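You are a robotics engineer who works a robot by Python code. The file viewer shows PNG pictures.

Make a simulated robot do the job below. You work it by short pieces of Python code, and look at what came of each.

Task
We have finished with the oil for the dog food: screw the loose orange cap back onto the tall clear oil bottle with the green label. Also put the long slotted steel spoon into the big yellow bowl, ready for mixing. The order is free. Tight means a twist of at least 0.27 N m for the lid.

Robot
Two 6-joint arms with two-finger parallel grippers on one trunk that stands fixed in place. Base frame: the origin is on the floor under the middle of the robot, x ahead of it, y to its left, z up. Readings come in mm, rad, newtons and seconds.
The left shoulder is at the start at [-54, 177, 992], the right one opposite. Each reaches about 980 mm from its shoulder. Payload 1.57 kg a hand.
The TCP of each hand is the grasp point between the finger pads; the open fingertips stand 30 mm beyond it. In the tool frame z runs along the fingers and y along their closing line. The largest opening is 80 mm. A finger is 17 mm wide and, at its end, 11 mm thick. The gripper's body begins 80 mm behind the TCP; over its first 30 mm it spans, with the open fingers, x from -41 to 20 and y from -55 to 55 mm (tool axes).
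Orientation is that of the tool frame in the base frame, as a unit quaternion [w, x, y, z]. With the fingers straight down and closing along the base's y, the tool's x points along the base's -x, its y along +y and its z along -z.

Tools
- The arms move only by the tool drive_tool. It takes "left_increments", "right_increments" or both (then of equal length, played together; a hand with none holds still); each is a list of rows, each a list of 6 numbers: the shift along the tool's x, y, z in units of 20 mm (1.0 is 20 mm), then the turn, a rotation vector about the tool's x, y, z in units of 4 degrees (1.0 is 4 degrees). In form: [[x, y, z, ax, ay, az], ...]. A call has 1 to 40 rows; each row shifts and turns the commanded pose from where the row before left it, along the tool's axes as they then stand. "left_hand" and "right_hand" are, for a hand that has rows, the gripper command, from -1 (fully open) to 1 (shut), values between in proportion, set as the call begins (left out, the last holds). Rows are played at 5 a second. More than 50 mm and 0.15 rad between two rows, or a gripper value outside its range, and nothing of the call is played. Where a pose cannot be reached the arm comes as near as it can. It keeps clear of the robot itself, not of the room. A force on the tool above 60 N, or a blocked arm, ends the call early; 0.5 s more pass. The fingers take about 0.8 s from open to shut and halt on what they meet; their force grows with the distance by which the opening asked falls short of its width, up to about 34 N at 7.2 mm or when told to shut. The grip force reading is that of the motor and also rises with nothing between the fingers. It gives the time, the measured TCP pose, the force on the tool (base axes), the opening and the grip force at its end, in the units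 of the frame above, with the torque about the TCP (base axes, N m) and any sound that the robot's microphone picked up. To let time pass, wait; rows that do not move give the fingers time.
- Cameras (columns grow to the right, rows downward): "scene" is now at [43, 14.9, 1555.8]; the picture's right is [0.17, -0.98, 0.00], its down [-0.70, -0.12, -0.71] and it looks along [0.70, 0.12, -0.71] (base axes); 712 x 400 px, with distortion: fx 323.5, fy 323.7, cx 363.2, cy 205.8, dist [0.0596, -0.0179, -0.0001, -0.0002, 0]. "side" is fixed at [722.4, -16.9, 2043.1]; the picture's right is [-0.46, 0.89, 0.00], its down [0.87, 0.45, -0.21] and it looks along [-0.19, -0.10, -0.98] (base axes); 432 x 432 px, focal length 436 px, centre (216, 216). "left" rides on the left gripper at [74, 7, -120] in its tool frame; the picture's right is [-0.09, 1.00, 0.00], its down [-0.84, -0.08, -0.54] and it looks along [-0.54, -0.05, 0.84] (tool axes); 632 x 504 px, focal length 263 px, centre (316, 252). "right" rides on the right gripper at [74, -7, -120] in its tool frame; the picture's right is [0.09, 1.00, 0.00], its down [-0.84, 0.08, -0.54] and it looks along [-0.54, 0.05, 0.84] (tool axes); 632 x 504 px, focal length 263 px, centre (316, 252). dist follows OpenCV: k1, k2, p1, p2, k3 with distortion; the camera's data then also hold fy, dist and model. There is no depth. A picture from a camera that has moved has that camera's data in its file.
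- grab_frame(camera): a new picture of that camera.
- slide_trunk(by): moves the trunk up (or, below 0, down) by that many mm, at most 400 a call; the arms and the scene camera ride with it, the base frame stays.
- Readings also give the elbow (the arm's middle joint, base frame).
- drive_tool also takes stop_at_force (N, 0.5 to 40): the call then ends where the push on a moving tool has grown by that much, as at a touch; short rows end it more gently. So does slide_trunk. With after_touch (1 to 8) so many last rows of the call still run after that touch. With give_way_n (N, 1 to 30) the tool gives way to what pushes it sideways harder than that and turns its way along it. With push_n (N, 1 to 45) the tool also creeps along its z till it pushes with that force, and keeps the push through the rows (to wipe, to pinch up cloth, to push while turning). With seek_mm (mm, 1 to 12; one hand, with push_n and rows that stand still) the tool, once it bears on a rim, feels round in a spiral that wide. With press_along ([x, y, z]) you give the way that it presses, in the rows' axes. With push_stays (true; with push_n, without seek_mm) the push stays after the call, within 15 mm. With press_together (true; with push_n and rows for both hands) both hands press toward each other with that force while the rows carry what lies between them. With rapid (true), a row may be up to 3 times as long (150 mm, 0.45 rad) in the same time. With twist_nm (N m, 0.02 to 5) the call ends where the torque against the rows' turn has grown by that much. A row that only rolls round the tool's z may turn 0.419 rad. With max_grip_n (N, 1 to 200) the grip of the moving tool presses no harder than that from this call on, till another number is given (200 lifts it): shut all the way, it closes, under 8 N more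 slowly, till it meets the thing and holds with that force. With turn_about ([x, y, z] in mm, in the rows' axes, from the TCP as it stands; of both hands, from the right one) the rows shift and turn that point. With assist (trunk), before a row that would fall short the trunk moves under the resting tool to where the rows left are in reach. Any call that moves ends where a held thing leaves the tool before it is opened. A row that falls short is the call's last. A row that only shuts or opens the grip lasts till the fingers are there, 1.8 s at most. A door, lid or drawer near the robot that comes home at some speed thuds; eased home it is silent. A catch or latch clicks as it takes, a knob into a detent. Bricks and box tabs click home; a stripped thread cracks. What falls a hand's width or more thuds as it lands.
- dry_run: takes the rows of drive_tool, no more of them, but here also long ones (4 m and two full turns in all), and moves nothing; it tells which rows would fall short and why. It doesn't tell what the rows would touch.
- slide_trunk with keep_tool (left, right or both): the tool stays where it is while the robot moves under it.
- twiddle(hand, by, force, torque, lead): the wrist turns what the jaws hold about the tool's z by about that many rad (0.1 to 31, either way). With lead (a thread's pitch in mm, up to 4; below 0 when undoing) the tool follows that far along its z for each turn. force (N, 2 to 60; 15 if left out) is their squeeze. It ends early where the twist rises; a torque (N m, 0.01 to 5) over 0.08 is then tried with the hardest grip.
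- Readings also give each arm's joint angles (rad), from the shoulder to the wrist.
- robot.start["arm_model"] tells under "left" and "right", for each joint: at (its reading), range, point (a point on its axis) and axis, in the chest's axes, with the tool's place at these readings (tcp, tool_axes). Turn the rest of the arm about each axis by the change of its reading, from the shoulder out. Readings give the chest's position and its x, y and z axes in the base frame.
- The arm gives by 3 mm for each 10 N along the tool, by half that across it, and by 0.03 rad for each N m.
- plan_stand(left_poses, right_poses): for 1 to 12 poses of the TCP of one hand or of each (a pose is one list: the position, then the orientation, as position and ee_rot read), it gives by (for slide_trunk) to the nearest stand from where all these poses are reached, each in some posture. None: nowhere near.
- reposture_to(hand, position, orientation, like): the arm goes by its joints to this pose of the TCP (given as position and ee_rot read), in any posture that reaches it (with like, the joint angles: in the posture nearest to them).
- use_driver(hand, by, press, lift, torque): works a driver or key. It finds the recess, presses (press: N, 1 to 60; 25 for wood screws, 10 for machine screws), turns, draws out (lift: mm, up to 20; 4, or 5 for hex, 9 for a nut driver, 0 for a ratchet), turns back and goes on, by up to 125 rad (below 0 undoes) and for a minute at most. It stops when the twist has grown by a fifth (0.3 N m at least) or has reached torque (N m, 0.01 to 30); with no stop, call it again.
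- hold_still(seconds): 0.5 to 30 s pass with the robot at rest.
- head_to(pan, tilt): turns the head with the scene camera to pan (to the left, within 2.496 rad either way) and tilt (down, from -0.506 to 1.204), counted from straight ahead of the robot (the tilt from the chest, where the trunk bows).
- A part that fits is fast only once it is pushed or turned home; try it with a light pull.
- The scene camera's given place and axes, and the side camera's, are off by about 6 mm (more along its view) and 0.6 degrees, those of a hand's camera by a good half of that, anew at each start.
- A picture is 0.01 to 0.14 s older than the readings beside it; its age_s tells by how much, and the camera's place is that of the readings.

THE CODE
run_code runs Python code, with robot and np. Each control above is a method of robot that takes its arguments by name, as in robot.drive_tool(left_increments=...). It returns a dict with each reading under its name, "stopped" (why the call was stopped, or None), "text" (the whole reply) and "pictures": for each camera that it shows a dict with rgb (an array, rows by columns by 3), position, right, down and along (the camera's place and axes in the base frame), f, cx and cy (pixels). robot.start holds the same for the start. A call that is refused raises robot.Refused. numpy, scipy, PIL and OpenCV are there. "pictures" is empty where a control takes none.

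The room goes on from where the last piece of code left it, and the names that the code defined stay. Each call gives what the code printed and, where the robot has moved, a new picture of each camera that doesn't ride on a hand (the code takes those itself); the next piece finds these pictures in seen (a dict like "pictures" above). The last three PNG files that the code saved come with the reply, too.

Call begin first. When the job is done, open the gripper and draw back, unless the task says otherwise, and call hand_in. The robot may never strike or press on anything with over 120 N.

Request:
begin()

```text
The code runs in /workdir/runs/start0.
time_s: 0.0
left_position: [381.9, 155.6, 1294.2]
left_ee_rot: [0.0, 0.0, 1.0, 0.0]
left_contact_force: [0.1, -0.1, 0.5]
left_ft_torque: [0.0, -0.02, 0.02]
left_finger_gap: 80.2
left_grip_force: 0.1
left_joint angles: [-0.056, 0.15, 0.0, 0.717, -0.009, 1.429, 0.058]
left_elbow: [44.5, 171.9, 1322.0]
right_position: [374.1, -178.0, 1315.0]
right_ee_rot: [0.0, 0.0, 1.0, 0.0]
right_contact_force: [-0.3, 0.1, 0.3]
right_ft_torque: [-0.01, -0.03, 0.03]
right_finger_gap: 79.8
right_grip_force: 0.1
right_joint angles: [0.002, 0.197, 0.0, 0.602, 0.0, 1.428, -0.002]
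right_elbow: [60.6, -177.9, 1317.0]
trunk travel left (down, up): [-275.0, 53.0]
chest position: [-84.7, 0.3, 996.9]
chest axes: [[0.9899, -0.0002, -0.1418], [0.0002, 1.0, 0.0], [0.1418, 0.0, 0.9899]]
head pan, tilt: [0.175, 0.784]
at 0 s; pictures: scene, side
```

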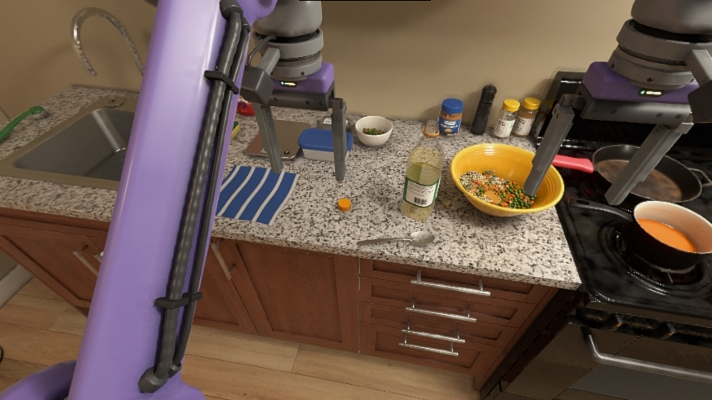

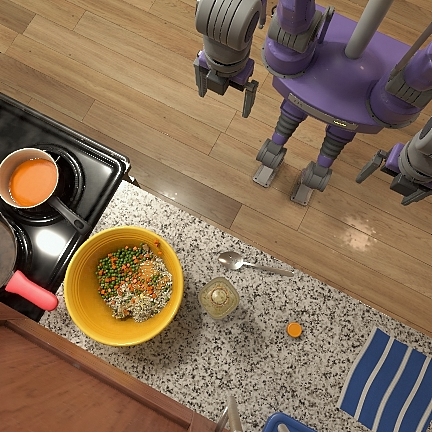

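```python
from PIL import Image
import cv2, pprint
s=robot.start
for k,v in s.items():
    if k not in('pictures','text'): print(k, v)
for k,p in s['pictures'].items():
    print(k,{a:b for a,b in p.items() if a!='rgb'})
def save(p,name,scale=1,crop=None):
    im=Image.fromarray(np.asarray(p['rgb'] if isinstance(p,dict) else p).astype(np.uint8))
    if crop: im=im.crop(crop)
    if scale!=1: im=im.resize((int(im.width*scale),int(im.height*scale)),Image.BICUBIC)
    im.save(name)
L=robot.grab_frame(camera='left');R=robot.grab_frame(camera='right')
print(L.keys())
L=L['pictures']['left'];R=R['pictures']['right']
print({a:b for a,b in L.items() if a!='rgb'})
save(L,'l.png',1.5);save(R,'r.png',1.5)
save(s['pictures']['scene'],'s.png',3.5,(300,80,580,270))
```

```text
stopped None
time_s 0.0
left_position [381.9, 155.6, 1294.2]
left_ee_rot [0.0, 0.0, 1.0, 0.0]
left_contact_force [0.1, -0.1, 0.5]
left_ft_torque [0.0, -0.02, 0.02]
left_finger_gap 80.2
left_grip_force 0.1
left_joint angles [-0.056, 0.15, 0.0, 0.717, -0.009, 1.429, 0.058]
left_elbow [44.5, 171.9, 1322.0]
right_position [374.1, -178.0, 1315.0]
right_ee_rot [0.0, 0.0, 1.0, 0.0]
right_contact_force [-0.3, 0.1, 0.3]
right_ft_torque [-0.01, -0.03, 0.03]
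right_finger_gap 79.8
right_grip_force 0.1
right_joint angles [0.002, 0.197, 0.0, 0.602, 0.0, 1.428, -0.002]
right_elbow [60.6, -177.9, 1317.0]
trunk travel left (down, up) [-275.0, 53.0]
chest position [-84.7, 0.3, 996.9]
chest axes [[0.9899, -0.0002, -0.1418], [0.0002, 1.0, 0.0], [0.1418, 0.0, 0.9899]]
head pan, tilt [0.175, 0.784]
arm_model {'left': {'at': [-0.05637, 0.15027, 0.0, 0.71681, -0.00803, 1.42873, 0.05672], 'range': [[-2.25147, 2.25147], [-0.90757, 1.46608], [0.0, 0.0], [0.48869, 2.9147], [-2.86234, 2.86234], [-2.00713, 2.00713], [-3.00197, 3.00197]], 'point': [[30.0, 176.6, -161.9], [30.0, 176.6, 0.0], [45.4, 175.7, 101.8], [81.3, 173.7, 339.3], [289.1, 161.9, 578.2], [388.9, 156.3, 578.2], [398.2, 156.3, 513.8]], 'axis': [[0.0, 0.0, 1.0], [0.0, 0.0, 0.0], [0.0, 0.0, 0.0], [0.0, 0.0, 0.0], [-0.9984, 0.0563, 0.0], [0.0563, 0.9984, 0.0081], [-0.1418, 0.0, 0.9899]], 'slides': [False, False, False, False, False, False, False], 'tcp': [420.1, 156.3, 360.4], 'tool_axes': [[-0.9899, 0.0002, -0.1418], [0.0002, 1.0, 0.0], [0.1418, 0.0, -0.9899]]}, 'right': {'at': [0.00262, 0.19705, 0.0, 0.60127, 0.00035, 1.42803, -0.00244], 'range': [[-2.25147, 2.25147], [-0.90757, 1.46608], [0.0, 0.0], [0.48869, 2.9147], [-2.86234, 2.86234], [-2.00713, 2.00713], [-3.00197, 3.00197]], 'point': [[30.0, -176.6, -161.9], [30.0, -176.6, 0.0], [50.2, -176.6, 101.0], [97.2, -176.7, 336.6], [276.4, -177.2, 597.8], [376.4, -177.4, 597.8], [385.7, -177.4, 533.4]], 'axis': [[0.0, 0.0, -1.0], [0.0, 0.0, 0.0], [0.0, 0.0, 0.0], [0.0, 0.0, 0.0], [1.0, -0.0026, 0.0], [0.0026, 1.0, 0.0003], [0.1422, -0.0001, -0.9898]], 'slides': [False, False, False, False, False, False, False], 'tcp': [407.7, -177.5, 380.0], 'tool_axes': [[-0.9898, 0.0002, -0.1422], [0.0002, 1.0, 0.0], [0.1422, -0.0001, -0.9898]]}}
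scene {'position': array([  43. ,   14.9, 1555.8]), 'right': array([ 0.1741, -0.9847,  0.    ]), 'down': array([-0.6957, -0.123 , -0.7078]), 'along': array([ 0.697 ,  0.1232, -0.7064]), 'f': 323.5, 'cx': 363.2, 'cy': 205.8, 'fy': 323.7, 'dist': array([ 0.0596, -0.0179, -0.0001, -0.0002,  0.    ]), 'model': 'radial', 'age_s': 0.051}
right {'position': array([ 299.8, -183.8, 1435.5]), 'right': array([-9.160e-02,  9.958e-01, -3.000e-04]), 'down': array([0.8362, 0.0771, 0.5429]), 'along': array([ 0.5407,  0.0495, -0.8398]), 'f': 263.0, 'cx': 316.0, 'cy': 252.0, 'age_s': 0.038}
left {'position': array([ 310.5,  161.6, 1415.1]), 'right': array([ 0.0929,  0.9957, -0.0012]), 'down': array([ 0.8359, -0.0773,  0.5435]), 'along': array([ 0.541 , -0.0514, -0.8394]), 'f': 263.0, 'cx': 316.0, 'cy': 252.0, 'age_s': 0.046}
side {'position': array([ 722.4,  -16.9, 2043.1]), 'right': array([-0.4633,  0.8862,  0.    ]), 'down': array([ 0.8657,  0.4526, -0.2137]), 'along': array([-0.1894, -0.099 , -0.9769]), 'f': 436.5, 'cx': 216.0, 'cy': 216.0, 'age_s': 0.067}
dict_keys(['stopped', 'text', 'taken', 'pictures'])
{'position': array([ 310.5,  161.6, 1415.1]), 'right': array([ 0.0929,  0.9957, -0.0012]), 'down': array([ 0.8359, -0.0773,  0.5435]), 'along': array([ 0.541 , -0.0514, -0.8394]), 'f': 263.0, 'cx': 316.0, 'cy': 252.0, 'age_s': 0.046}
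at 0 s; pictures: l.png, r.png, s.png
```

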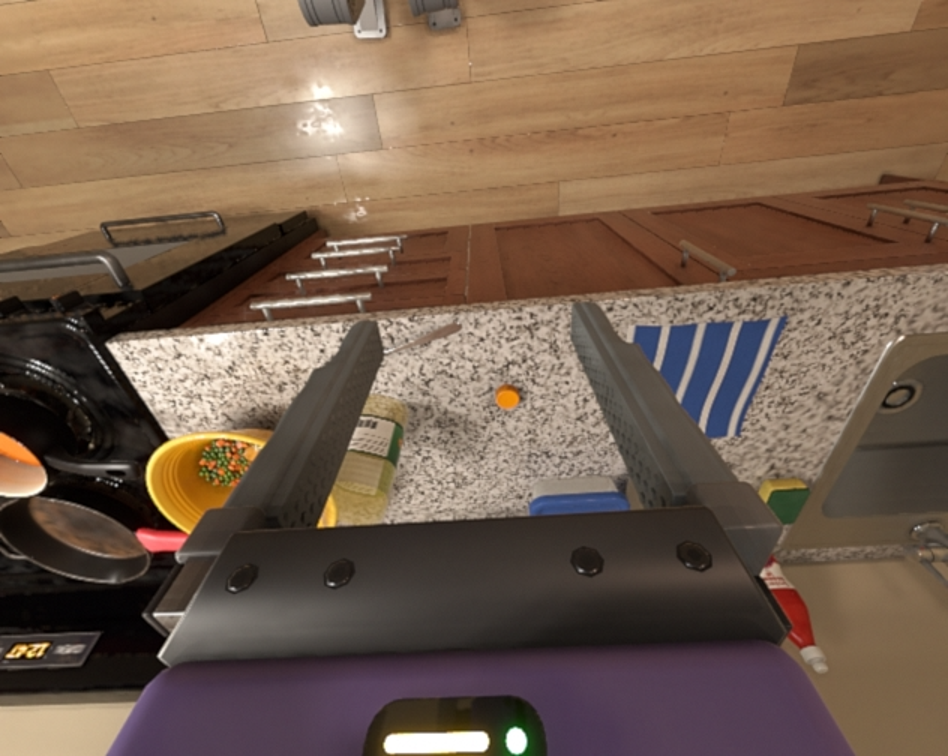

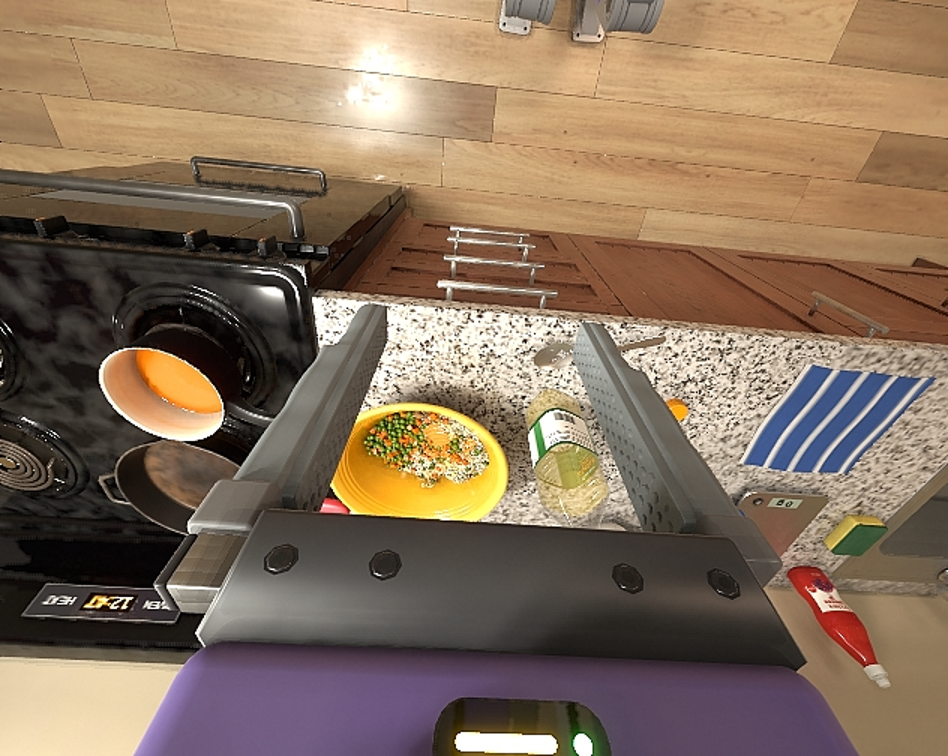

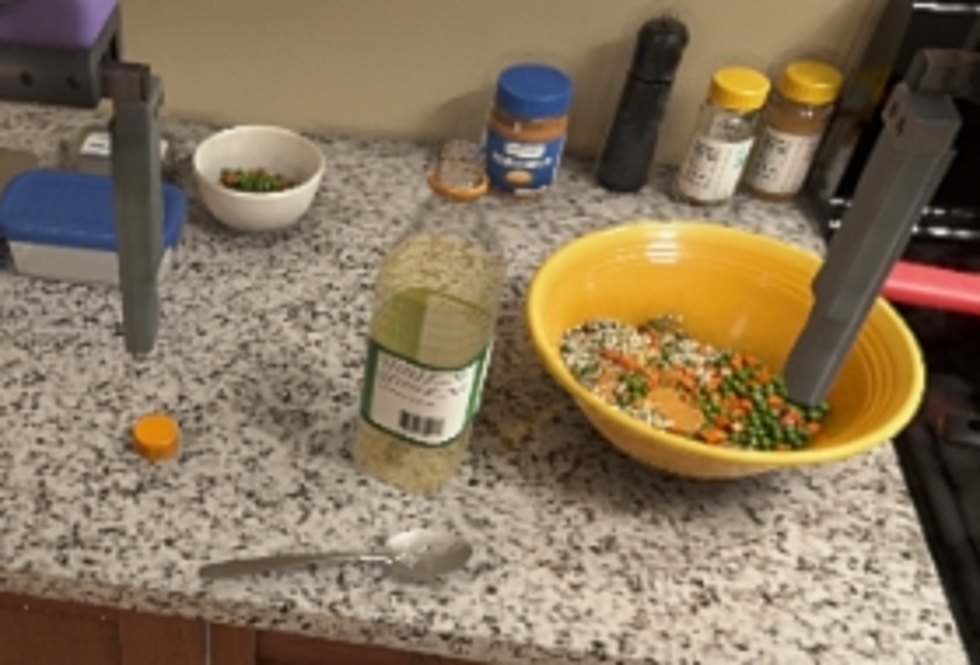

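```python
from scipy.spatial.transform import Rotation as Rot
S0=s['pictures']['scene'];D0=s['pictures']['side'];L0=L;R0=R
def ray(p,u,v):
    if 'dist' in p:
        K=np.array([[p['f'],0,p['cx']],[0,p.get('fy',p['f']),p['cy']],[0,0,1]])
        x,y=cv2.undistortPoints(np.array([[[u,v]]],float),K,np.array(p['dist']))[0,0]
    else: x,y=(u-p['cx'])/p['f'],(v-p['cy'])/p['f']
    d=np.array(p['along'])+x*np.array(p['right'])+y*np.array(p['down'])
    return np.array(p['position'],float),d/np.linalg.norm(d)
def proj(p,X):
    X=np.asarray(X,float); d=X-np.array(p['position'])
    x=d@np.array(p['right'])/(d@np.array(p['along']));y=d@np.array(p['down'])/(d@np.array(p['along']))
    if 'dist' in p:
        k1,k2,p1,p2,k3=p['dist'];r2=x*x+y*y;f=1+k1*r2+k2*r2**2+k3*r2**3
        x,y=x*f+2*p1*x*y+p2*(r2+2*x*x),y*f+p1*(r2+2*y*y)+2*p2*x*y
    return np.array([p['cx']+p['f']*x,p['cy']+p.get('fy',p['f'])*y]).T
def onz(p,u,v,z):
    o,d=ray(p,u,v);return o+d*(z-o[2])/d[2]
def tri(*obs):
    A=np.zeros((3,3));b=np.zeros(3)
    rs=[ray(*o) for o in obs]
    for o,d in rs:
        M=np.eye(3)-np.outer(d,d);A+=M;b+=M@o
    X=np.linalg.solve(A,b)
    return X.round(1),[round(float(np.linalg.norm(np.cross(X-o,d))),1) for o,d in rs]
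print('cap',tri((S0,344.5,204),(D0,294.5,330),(L0,507/1.5,397/1.5),(R0,679/1.5,409/1.5)))
print('handle end',tri((S0,357.5,243),(D0,294,274),(L0,461/1.5,327/1.5),(R0,665/1.5,340/1.5)))
print('bowl tip',tri((S0,434.8,237.3),(D0,218,256),(R0,533/1.5,361/1.5)))
print('neck ring',tri((S0,431,131.5),(D0,218,297)))
save(D0,'d.png',4,(50,200,320,360))
```

```text
cap (array([667. , 180.1, 920.7]), [1.9, 5.6, 1.9, 8.8])
handle end (array([544.8, 119.6, 914.2]), [2.0, 2.5, 2.5, 3.5])
bowl tip (array([594.1, -72.2, 918.4]), [1.4, 5.3, 5.2])
neck ring (array([ 695.5,  -25.5, 1157.3]), [0.9, 0.9])
at 0 s; pictures: d.png
```

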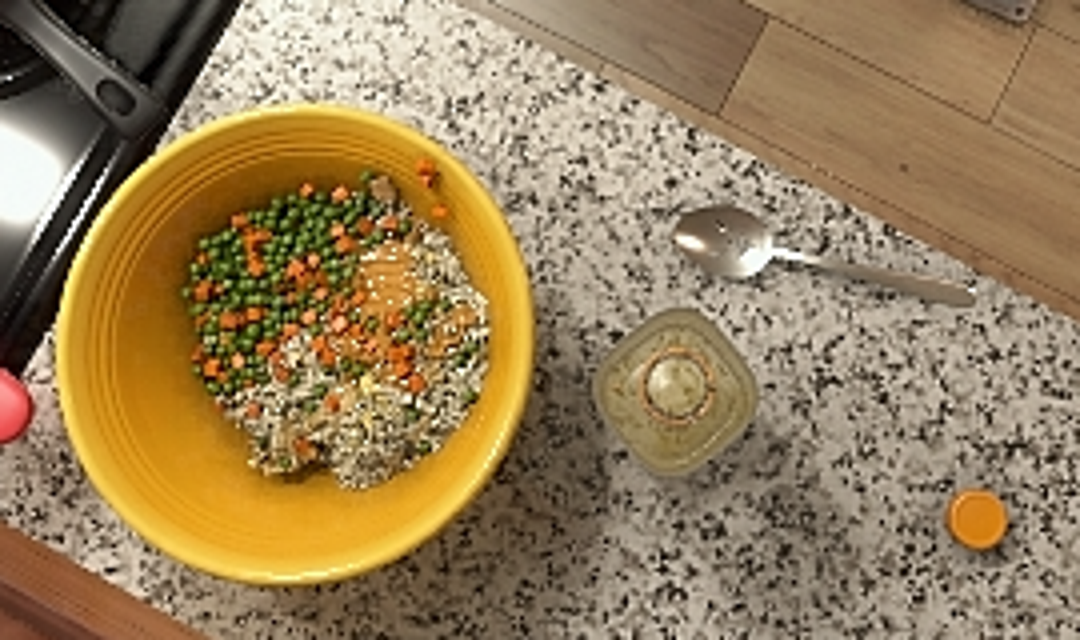

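```python
st={}
def upd(r):
    for k,v in r.items():
        if k not in('pictures','text'): st[k]=v
    return r
upd(s)
def q2R(q): return Rot.from_quat([q[1],q[2],q[3],q[0]]).as_matrix()
def R2q(M):
    x,y,z,w=Rot.from_matrix(M).as_quat();return [float(w),float(x),float(y),float(z)]
def pose(h): return np.array(st[h+'_position'],float),q2R(st[h+'_ee_rot'])
def Rz(a): return Rot.from_euler('z',a,degrees=True).as_matrix()
def Ry(a): return Rot.from_euler('y',a,degrees=True).as_matrix()
def Rx(a): return Rot.from_euler('x',a,degrees=True).as_matrix()
RD=np.diag([-1.,1,-1])
def ori(yaw=0,tilt=0,roll=0):
    # tilt: fingers swing from straight down toward forward (90 = level)
    return Rz(yaw)@Ry(-tilt)@RD@Rz(roll)
def rows_between(p0,R0_,p1,R1,step=20,astep=5,n=None):
    p0=np.array(p0,float);p1=np.array(p1,float)
    rv=Rot.from_matrix(R0_.T@R1).as_rotvec()
    if n is None: n=int(max(1,np.ceil(np.linalg.norm(p1-p0)/step),np.ceil(np.degrees(np.linalg.norm(rv))/astep)))
    out=[];Rc=R0_.copy();dR=Rot.from_rotvec(rv/n).as_matrix()
    for i in range(n):
        out.append(list(Rc.T@(p1-p0)/n/20)+list(np.degrees(rv/n)/4));Rc=Rc@dR
    return [[float(x) for x in r] for r in out]
def show(r,h=None):
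    hs=[h] if h else ['left','right']
    print('t',r.get('time_s'),'stopped',r.get('stopped'))
    for h in hs:
        print(' ',h,r[h+'_position'],r[h+'_ee_rot'],'F',r[h+'_contact_force'],'T',r[h+'_ft_torque'],'gap',r[h+'_finger_gap'],'grip',r[h+'_grip_force'],'q',r[h+'_joint angles'],'elb',r[h+'_elbow'])
def path(h,wps,step=20,astep=5):
    p,Rc=pose(h);rows=[]
    for p1,R1 in wps:
        if p1 is None:p1=p
        if R1 is None:R1=Rc
        rows+=rows_between(p,Rc,p1,R1,step,astep);p,Rc=np.array(p1,float),R1
    return rows
def dry(h,wps):
    rows=path(h,wps,step=45,astep=8)
    if len(rows)>40: rows=path(h,wps,step=90,astep=16)
    r=robot.dry_run(**{h+'_increments':rows});print(r['text']);return r
def go(h,wps,grip=None,step=20,astep=5,quiet=False,**kw):
    rows=path(h,wps,step,astep)
    for i in range(0,len(rows),40):
        a={h+'_increments':rows[i:i+40]};a.update(kw)
        if grip is not None:a[h+'_hand']=grip
        r=upd(robot.drive_tool(**a))
        if r['stopped']:break
    if not quiet or r['stopped']:show(r,h)
    return r
def cam(c): return robot.grab_frame(camera=c)['pictures'][c]
r=upd(robot.head_to(pan=-0.5,tilt=0.6));print(r['text']);save(cam('scene'),'a.png',1.5)
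r=upd(robot.head_to(pan=0.8,tilt=0.6));save(cam('scene'),'b.png',1.5)
r=upd(robot.head_to(pan=0.0,tilt=0.6))
dry('left',[([600,200,1294],None),([660,180,930],None)])
dry('right',[([695,-25,1294],None),([695,-25,1170],None)])
```

```text
time_s: 1.4
left_position: [381.9, 155.7, 1294.2]
left_ee_rot: [0.0, 0.0, 1.0, 0.0]
left_contact_force: [0.0, -0.6, 0.6]
left_ft_torque: [-0.01, 0.01, 0.01]
left_finger_gap: 80.2
left_grip_force: 0.1
left_joint angles: [-0.056, 0.15, 0.0, 0.717, -0.009, 1.429, 0.058]
left_elbow: [44.5, 171.9, 1322.0]
right_position: [374.1, -178.0, 1315.0]
right_ee_rot: [0.0, 0.0, 1.0, 0.0]
right_contact_force: [-0.1, -0.4, -0.2]
right_ft_torque: [-0.04, 0.01, -0.06]
right_finger_gap: 79.8
right_grip_force: 0.1
right_joint angles: [0.002, 0.197, 0.0, 0.602, 0.0, 1.428, -0.002]
right_elbow: [60.6, -177.9, 1317.0]
trunk travel left (down, up): [-275.0, 53.0]
chest position: [-84.7, 0.3, 996.9]
chest axes: [[0.9899, 0.0, -0.1418], [0.0, 1.0, 0.0], [0.1418, 0.0, 0.9899]]
head pan, tilt: [-0.497, 0.6]
left hand would fall short: row 2, 3, 4, 5 (row 2: joint 3 at its end (1 is at the shoulder); short by 39.0 mm and 0.0 rad; another posture of the arm reaches the last pose; with assist the robot looks for a place from which the rows are in reach)
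right hand would fall short: row 1, 2, 3, 4, 5, 6, 7, 8 (row 1: joint 3 at its end (1 is at the shoulder); short by 12.0 mm and 0.0 rad; no clear posture reaches the last pose from here; with assist the robot looks for a place from which the rows are in reach)
at 5 s; pictures: scene, side, a.png, b.png
```

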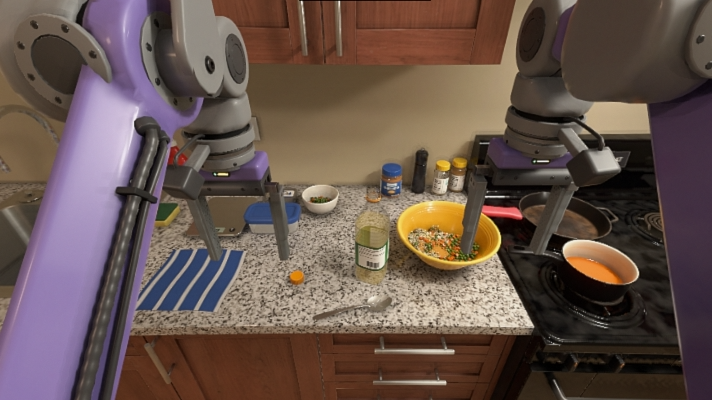

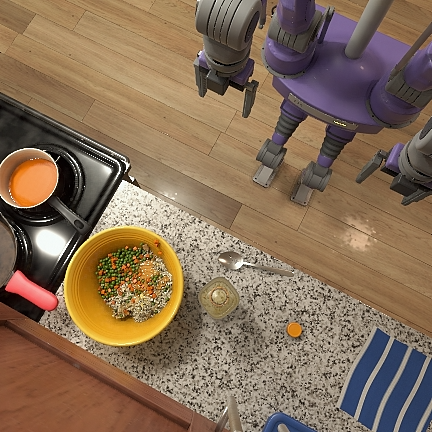

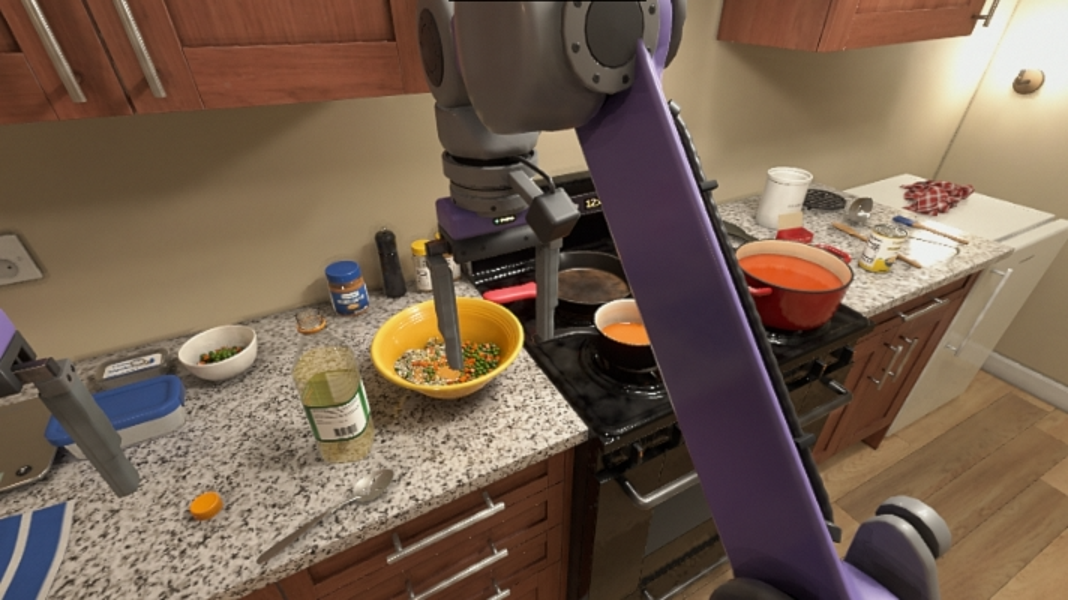

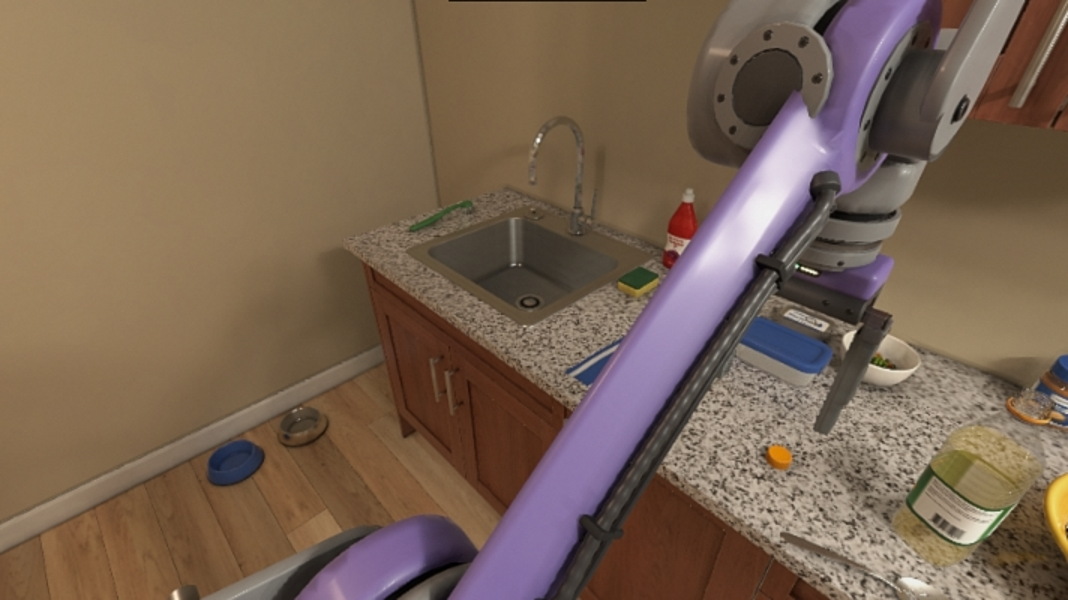

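```python
def P(p,M): return [float(x) for x in p]+R2q(M)
def ps(l=None,r=None):
    a={}
    if l:a['left_poses']=[P(*x) for x in l]
    if r:a['right_poses']=[P(*x) for x in r]
    try:
        x=robot.plan_stand(**a);return x['text']
    except robot.Refused as e: return 'refused '+str(e)
print('L cap',ps(l=[([667,180,935],RD)]))
print('R cap',ps(r=[([667,180,935],RD)]))
for x in (695,660,620,580):
  for z in (1190,1230):
    print(x,z,'L top',ps(l=[([x,-25,z],RD)]),'| R top',ps(r=[([x,-25,z],RD)]))
print('L hold',ps(l=[([695,-25,1020],ori(-24,90))]))
print('R hold',ps(r=[([695,-25,1020],ori(-24,90))]))
print('R hold',ps(r=[([695,-25,1100],ori(20,90))]))
print('R spoon',ps(r=[([560,60,935],RD)]))
print('L spoon',ps(l=[([560,60,935],RD)]))
```

```text
L cap by: None
R cap by: None
695 1190 L top by: None | R top by: None
695 1230 L top by: None | R top by: None
660 1190 L top by: None | R top by: None
660 1230 L top by: None | R top by: None
620 1190 L top by: None | R top by: None
620 1230 L top by: None | R top by: None
580 1190 L top by: None | R top by: None
580 1230 L top by: None | R top by: None
L hold by: 0.0
R hold by: 0.0
R hold by: 0.0
R spoon by: 0.0
L spoon by: 0.0
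at 5 s; pictures: scene, side
```

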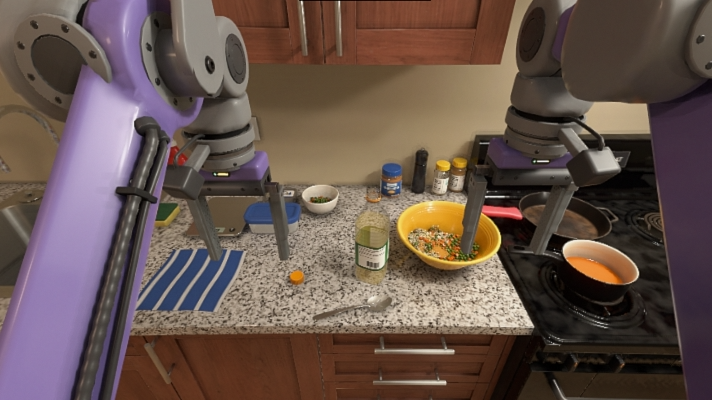

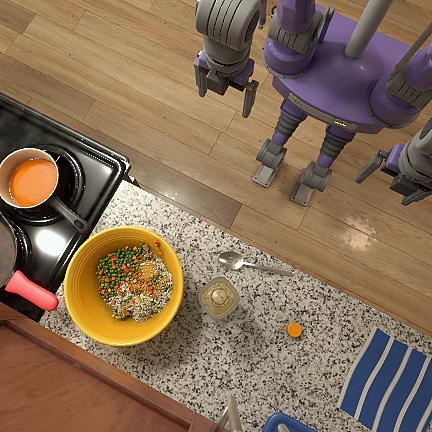

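```python
def ok(h,p,M):
    t=ps(**{h[0]:[(p,M)]});return 'None' not in t and 'refused' not in t, t
def maxx(h,y,z,M,lo=300,hi=900):
    o,t=ok(h,[lo,y,z],M)
    if not o: return None,t
    tt=t
    for i in range(6):
        m=(lo+hi)/2;o,t=ok(h,[m,y,z],M)
        if o:lo=m;tt=t
        else:hi=m
    return round(lo),tt
import time
t0=time.time()
for y,z in((180,935),(180,1050),(180,1190),(60,1190),(-25,1190),(-25,1100),(-25,1000)):
    print(y,z,maxx('left',y,z,RD,400,800),round(time.time()-t0))
```

```text
180 935 (644, 'by: 0.0') 1
180 1050 (606, 'by: 0.0') 3
180 1190 (531, 'by: 0.0') 4
60 1190 (519, 'by: 0.0') 5
-25 1190 (494, 'by: 0.0') 6
-25 1100 (550, 'by: 0.0') 8
-25 1000 (594, 'by: 0.0') 9
at 5 s; pictures: scene, side
```

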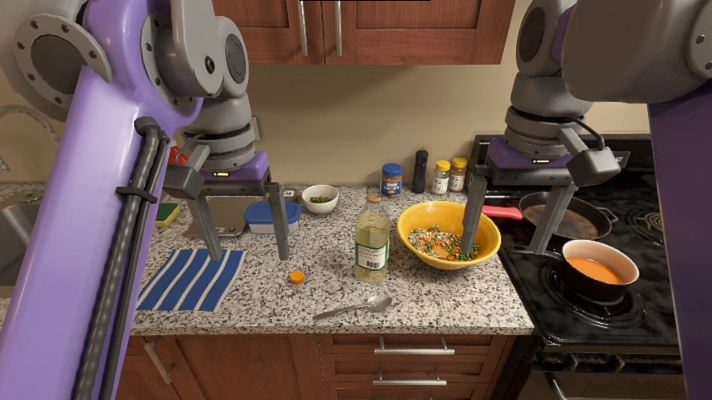

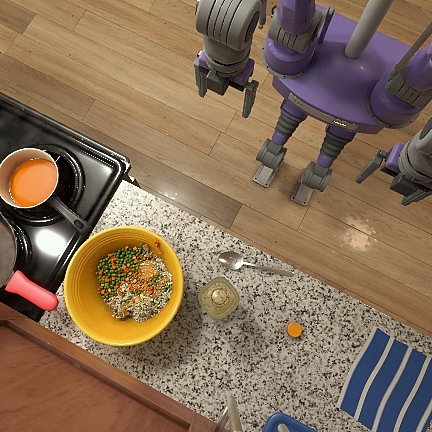

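```python
Sx=seen['scene']
print('edge',[onz(Sx,u,v,908).round() for u,v in((130,335),(320,333),(530,333))])
print('upper cab bottom',ray(Sx,360,65))
w=[([400,150,1200],RD),([500,130,1090],RD)]
dry('left',w)
r=go('left',w)
L1=cam('left');save(L1,'l.png',2)
```

```text
edge [array([509., 526., 908.]), array([507., 100., 908.]), array([ 511., -380.,  908.])]
upper cab bottom (array([5.2100e+01, 1.0000e-01, 1.5724e+03]), array([ 0.98145256,  0.00944357, -0.19147241]))
every row is in reach
t 8.0 stopped None
  left [501.2, 131.8, 1090.3] [0.0, 0.0, 1.0, 0.0] F [-0.8, -0.5, 1.1] T [0.02, 0.04, -0.01] gap 80.2 grip 0.1 q [-0.089, 0.284, 0.0, 1.368, -0.012, 1.429, 0.091] elb [86.9, 167.3, 1304.5]
at 8 s; pictures: scene, side, l.png
```

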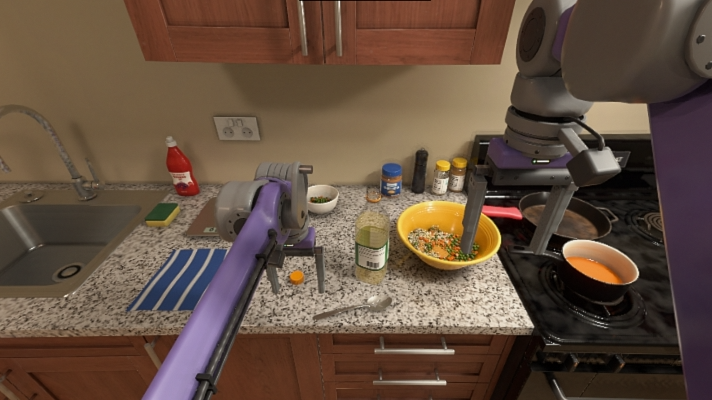

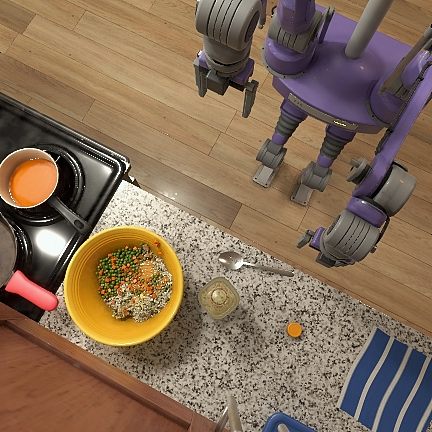

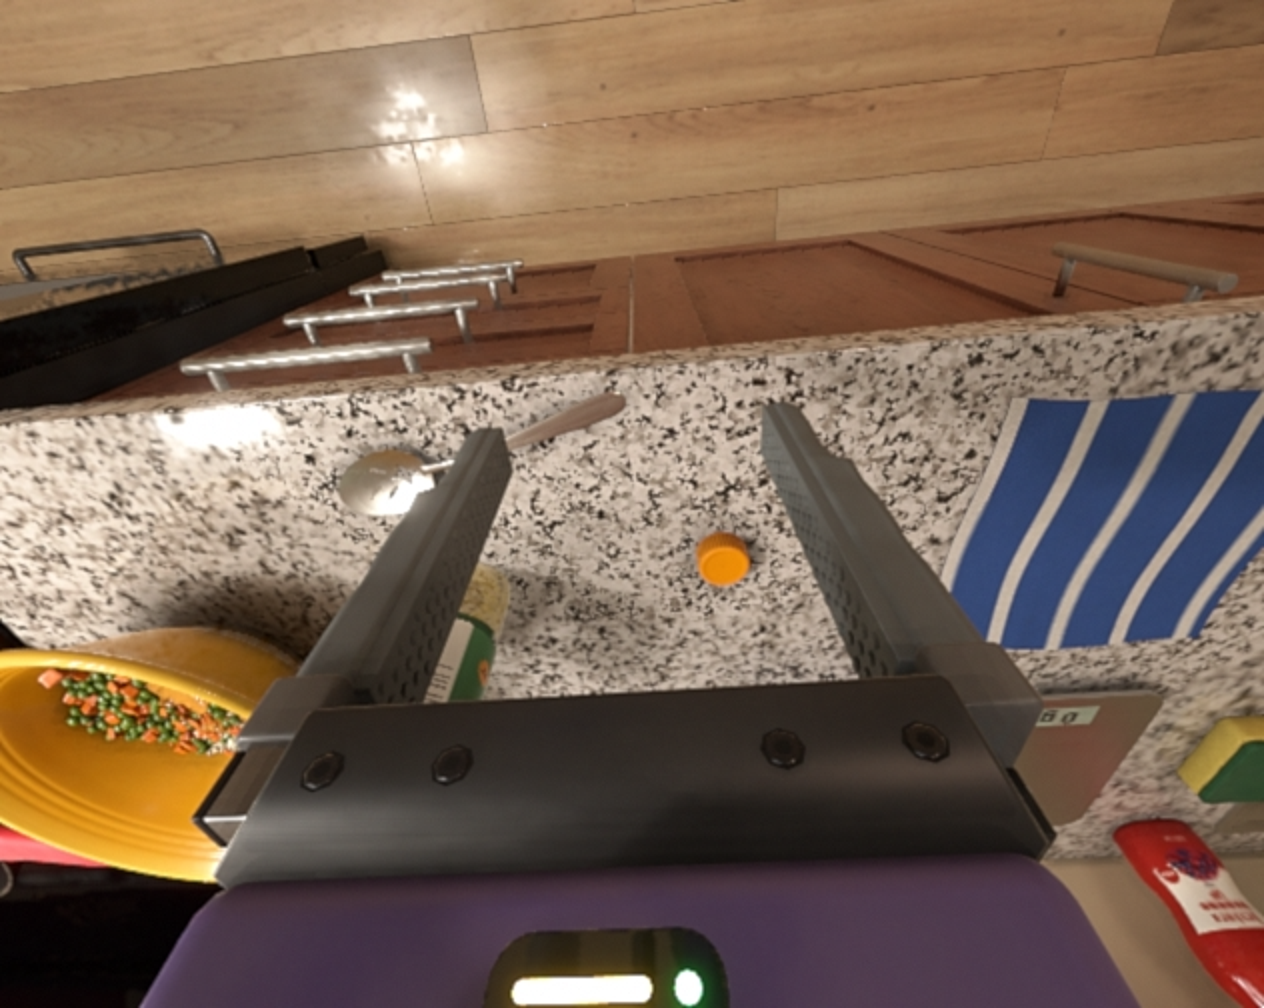

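```python
views={'left':[],'right':[]}
def snap(h,name=None,scale=2,crop=None):
    p=cam(h);p['tcp'],p['R']=pose(h);views[h].append(p)
    if name: save(p,name,scale,crop)
    return p
L1['tcp'],L1['R']=pose('left');views['left'].append(L1)
r=go('left',[([545,30,1010],RD)]);L2=snap('left','a.png')
r=go('left',[([530,110,1010],ori(-40,10))]);L3=snap('left','b.png')
w=[([500,110,1100],ori(-24,30)),([540,45,1120],ori(-24,60))]
dry('left',w)
r=go('left',w);L4=snap('left','c.png')
```

```text
t 9.7 stopped None
  left [547.1, 26.8, 1009.7] [-0.001, 0.0, 1.0, 0.001] F [-0.2, -0.2, -0.2] T [0.0, 0.0, -0.02] gap 80.2 grip 0.0 q [-0.26, 0.497, 0.0, 1.511, -0.038, 1.435, 0.264] elb [144.8, 133.6, 1271.4]
t 12.0 stopped None
  left [527.2, 113.6, 1009.6] [0.083, 0.341, 0.936, -0.031] F [-0.7, 0.2, -0.4] T [0.01, 0.03, 0.0] gap 80.2 grip 0.0 q [-0.073, 0.291, 0.0, 1.632, 0.098, 1.286, -0.648] elb [91.8, 167.5, 1305.5]
every row is in reach
t 15.1 stopped None
  left [540.1, 43.1, 1118.5] [0.489, 0.178, 0.848, -0.104] F [0.6, 0.1, -0.8] T [0.0, 0.01, 0.0] gap 80.2 grip 0.0 q [-0.143, -0.075, 0.0, 1.726, 0.532, 0.459, -0.642] elb [-31.8, 180.7, 1336.2]
at 15 s; pictures: scene, side, a.png, b.png, c.png
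```

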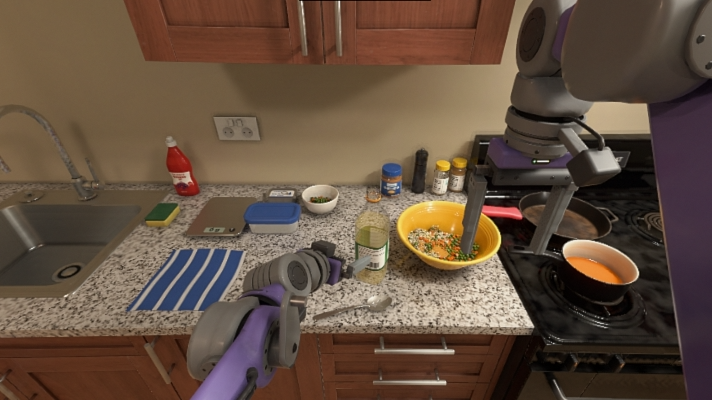

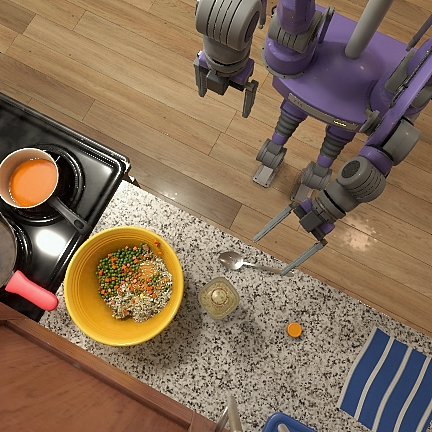

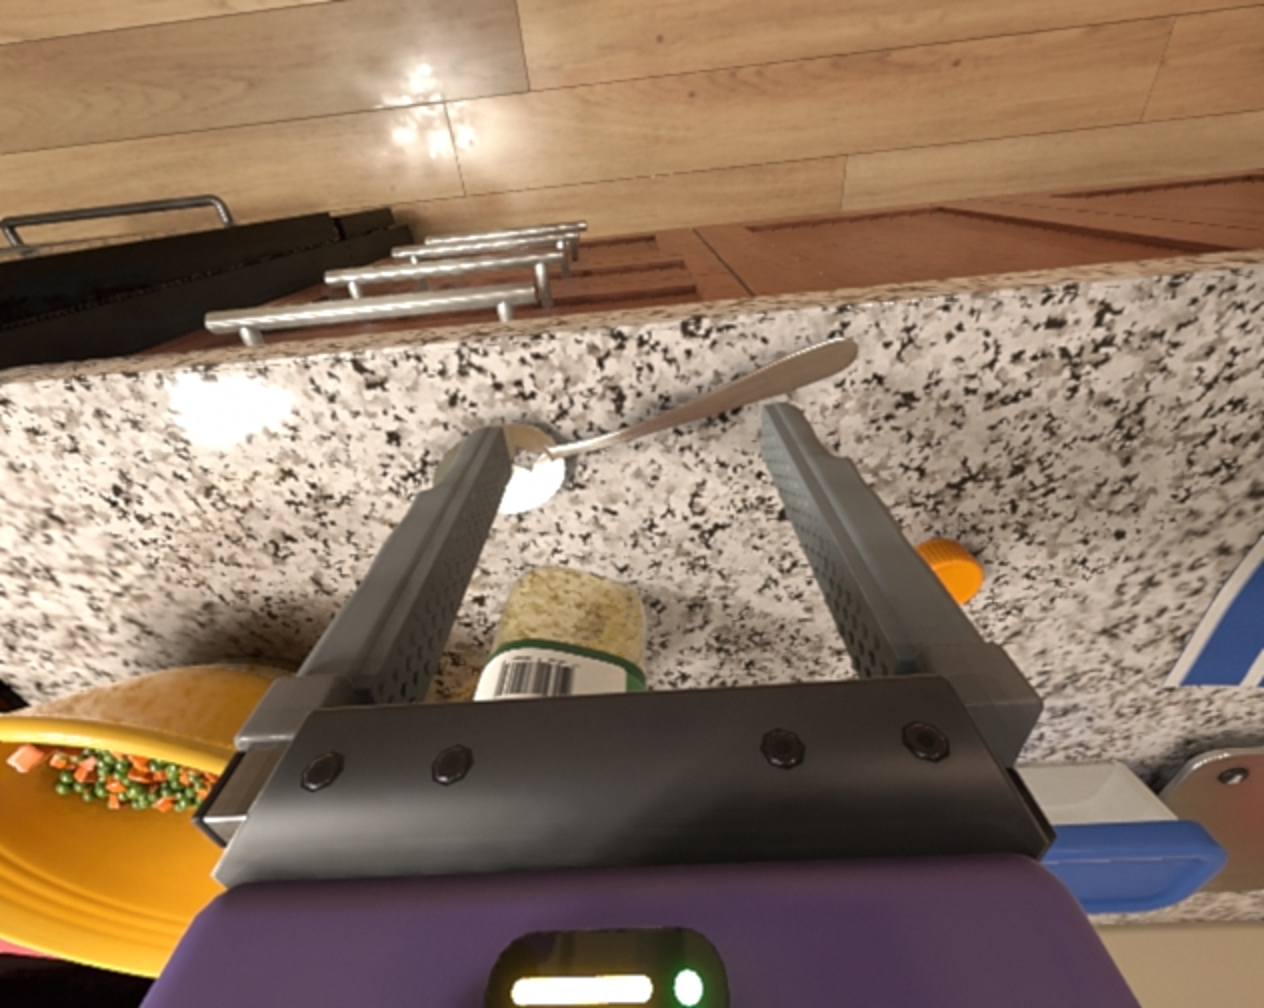

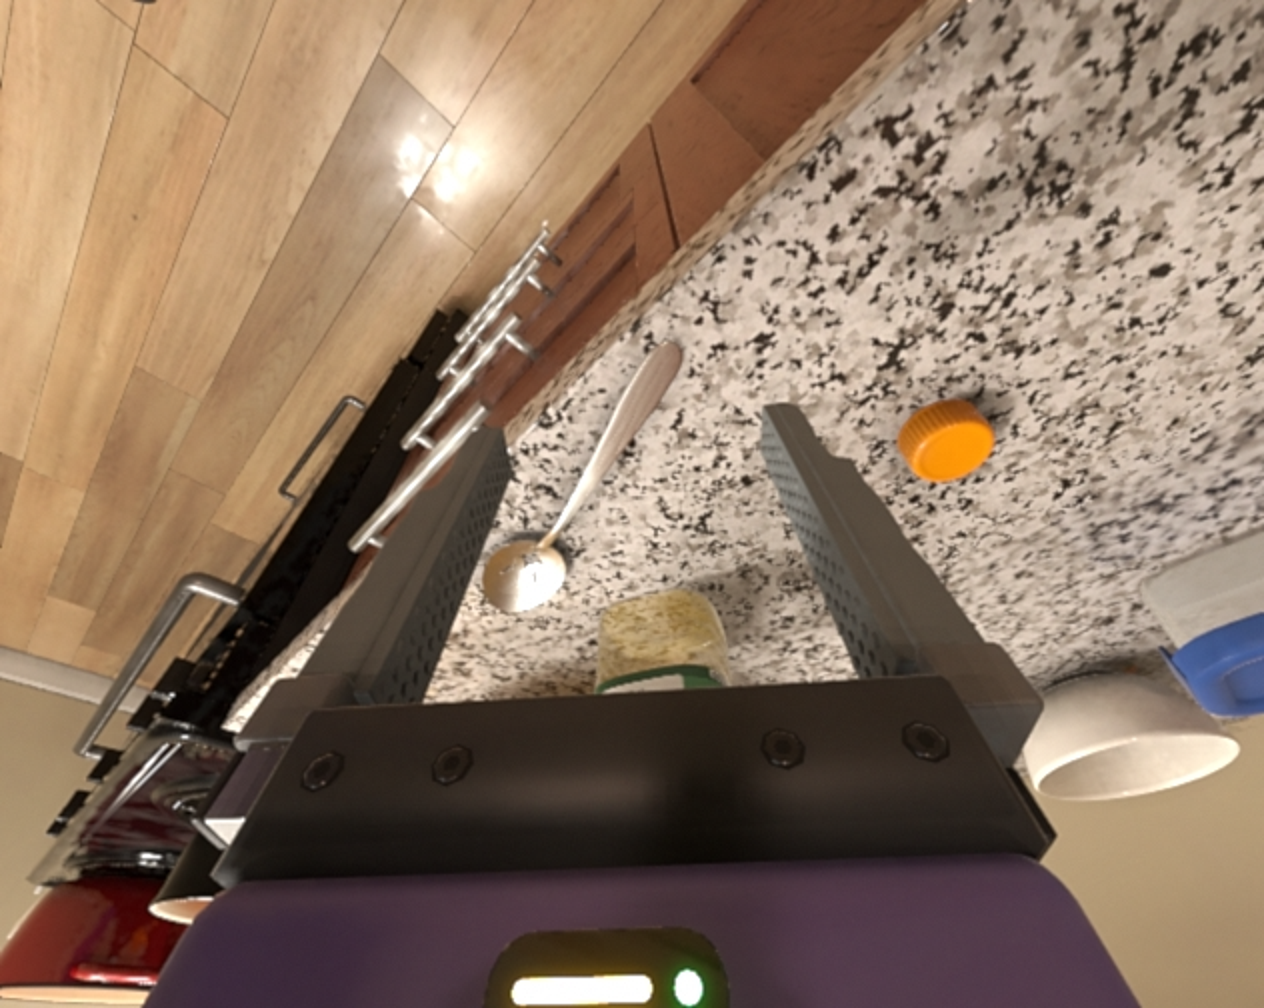

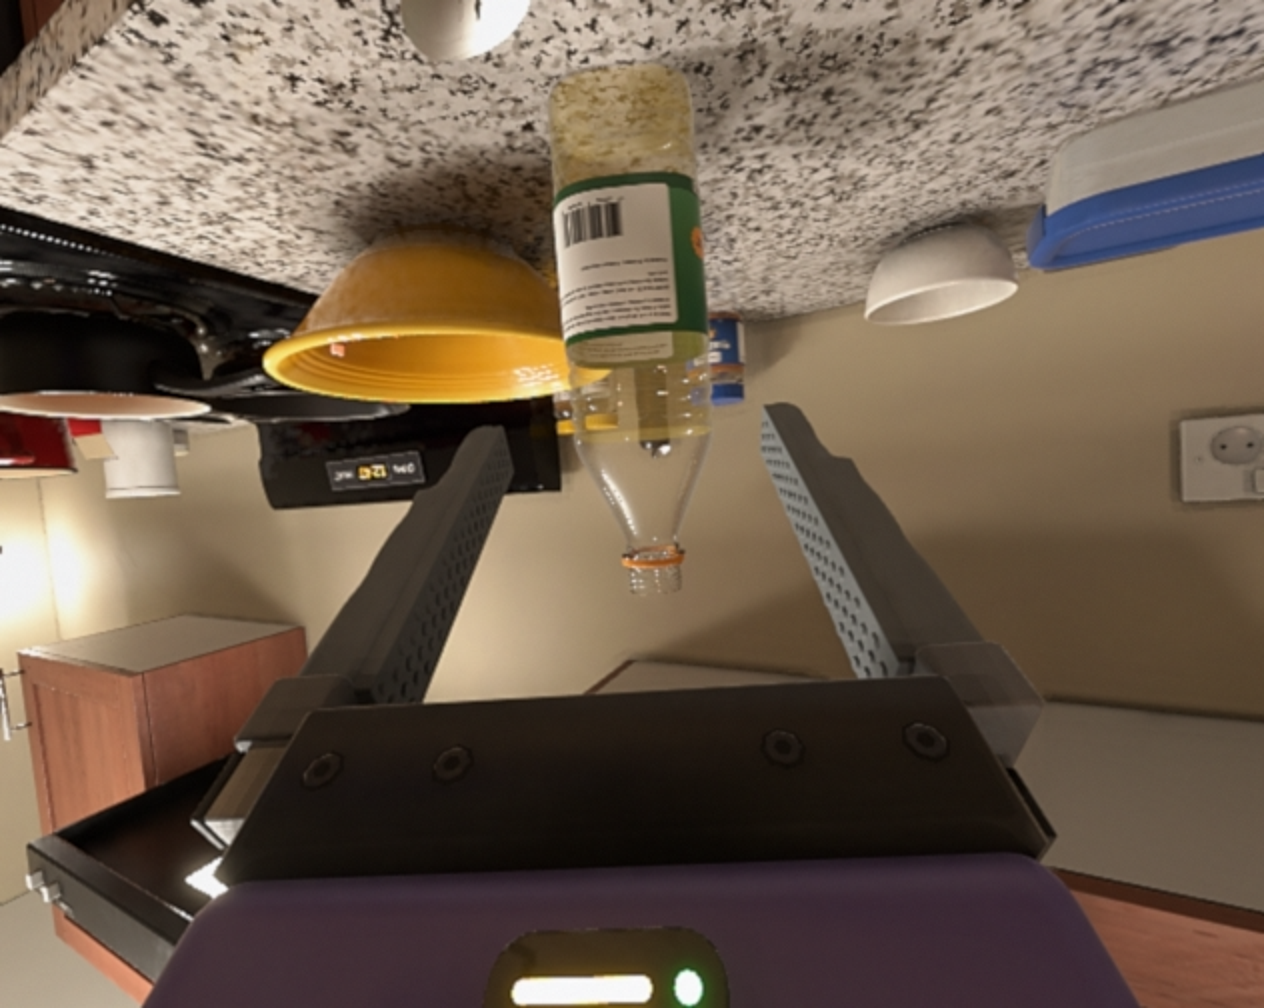

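```python
B=np.array([695.,-25.,0])
def around(yaw,d,z): return B+np.array([-d*np.cos(np.radians(yaw)),-d*np.sin(np.radians(yaw)),z])
w=[(around(-60,150,1120),ori(-60,55))]
dry('left',w)
r=go('left',w);L5=snap('left','a.png')
w=[(around(-30,150,1130),ori(-30,55)),(around(0,130,1130),ori(0,55))]
dry('left',w)
r=go('left',w);L6=snap('left','b.png')
r=go('left',[(around(-20,110,1160),ori(-20,40))]);L7=snap('left','c.png')
```

```text
every row is in reach
t 17.1 stopped None
  left [619.4, 105.2, 1120.3] [0.399, 0.447, 0.767, -0.23] F [1.3, 0.2, -1.2] T [-0.02, 0.01, -0.02] gap 80.2 grip 0.0 q [0.154, 0.398, 0.0, 1.51, 0.986, 1.194, -1.48] elb [122.4, 195.3, 1288.3]
every row is in reach
t 20.2 stopped None
  left [567.9, -25.9, 1131.3] [0.462, -0.002, 0.887, 0.002] F [-0.6, -0.2, 0.8] T [-0.05, -0.01, 0.0] gap 80.2 grip 0.0 q [-0.473, 0.093, 0.0, 1.623, -0.742, 0.658, 0.857] elb [24.0, 160.7, 1327.5]
t 21.7 stopped None
  left [590.0, 15.0, 1160.5] [0.338, 0.163, 0.925, -0.062] F [-0.2, 0.6, 0.4] T [0.0, 0.01, -0.02] gap 80.2 grip 0.1 q [-0.241, 0.185, 0.0, 1.356, 0.073, 0.738, -0.161] elb [53.8, 160.3, 1320.1]
at 22 s; pictures: scene, side, a.png, b.png, c.png
```

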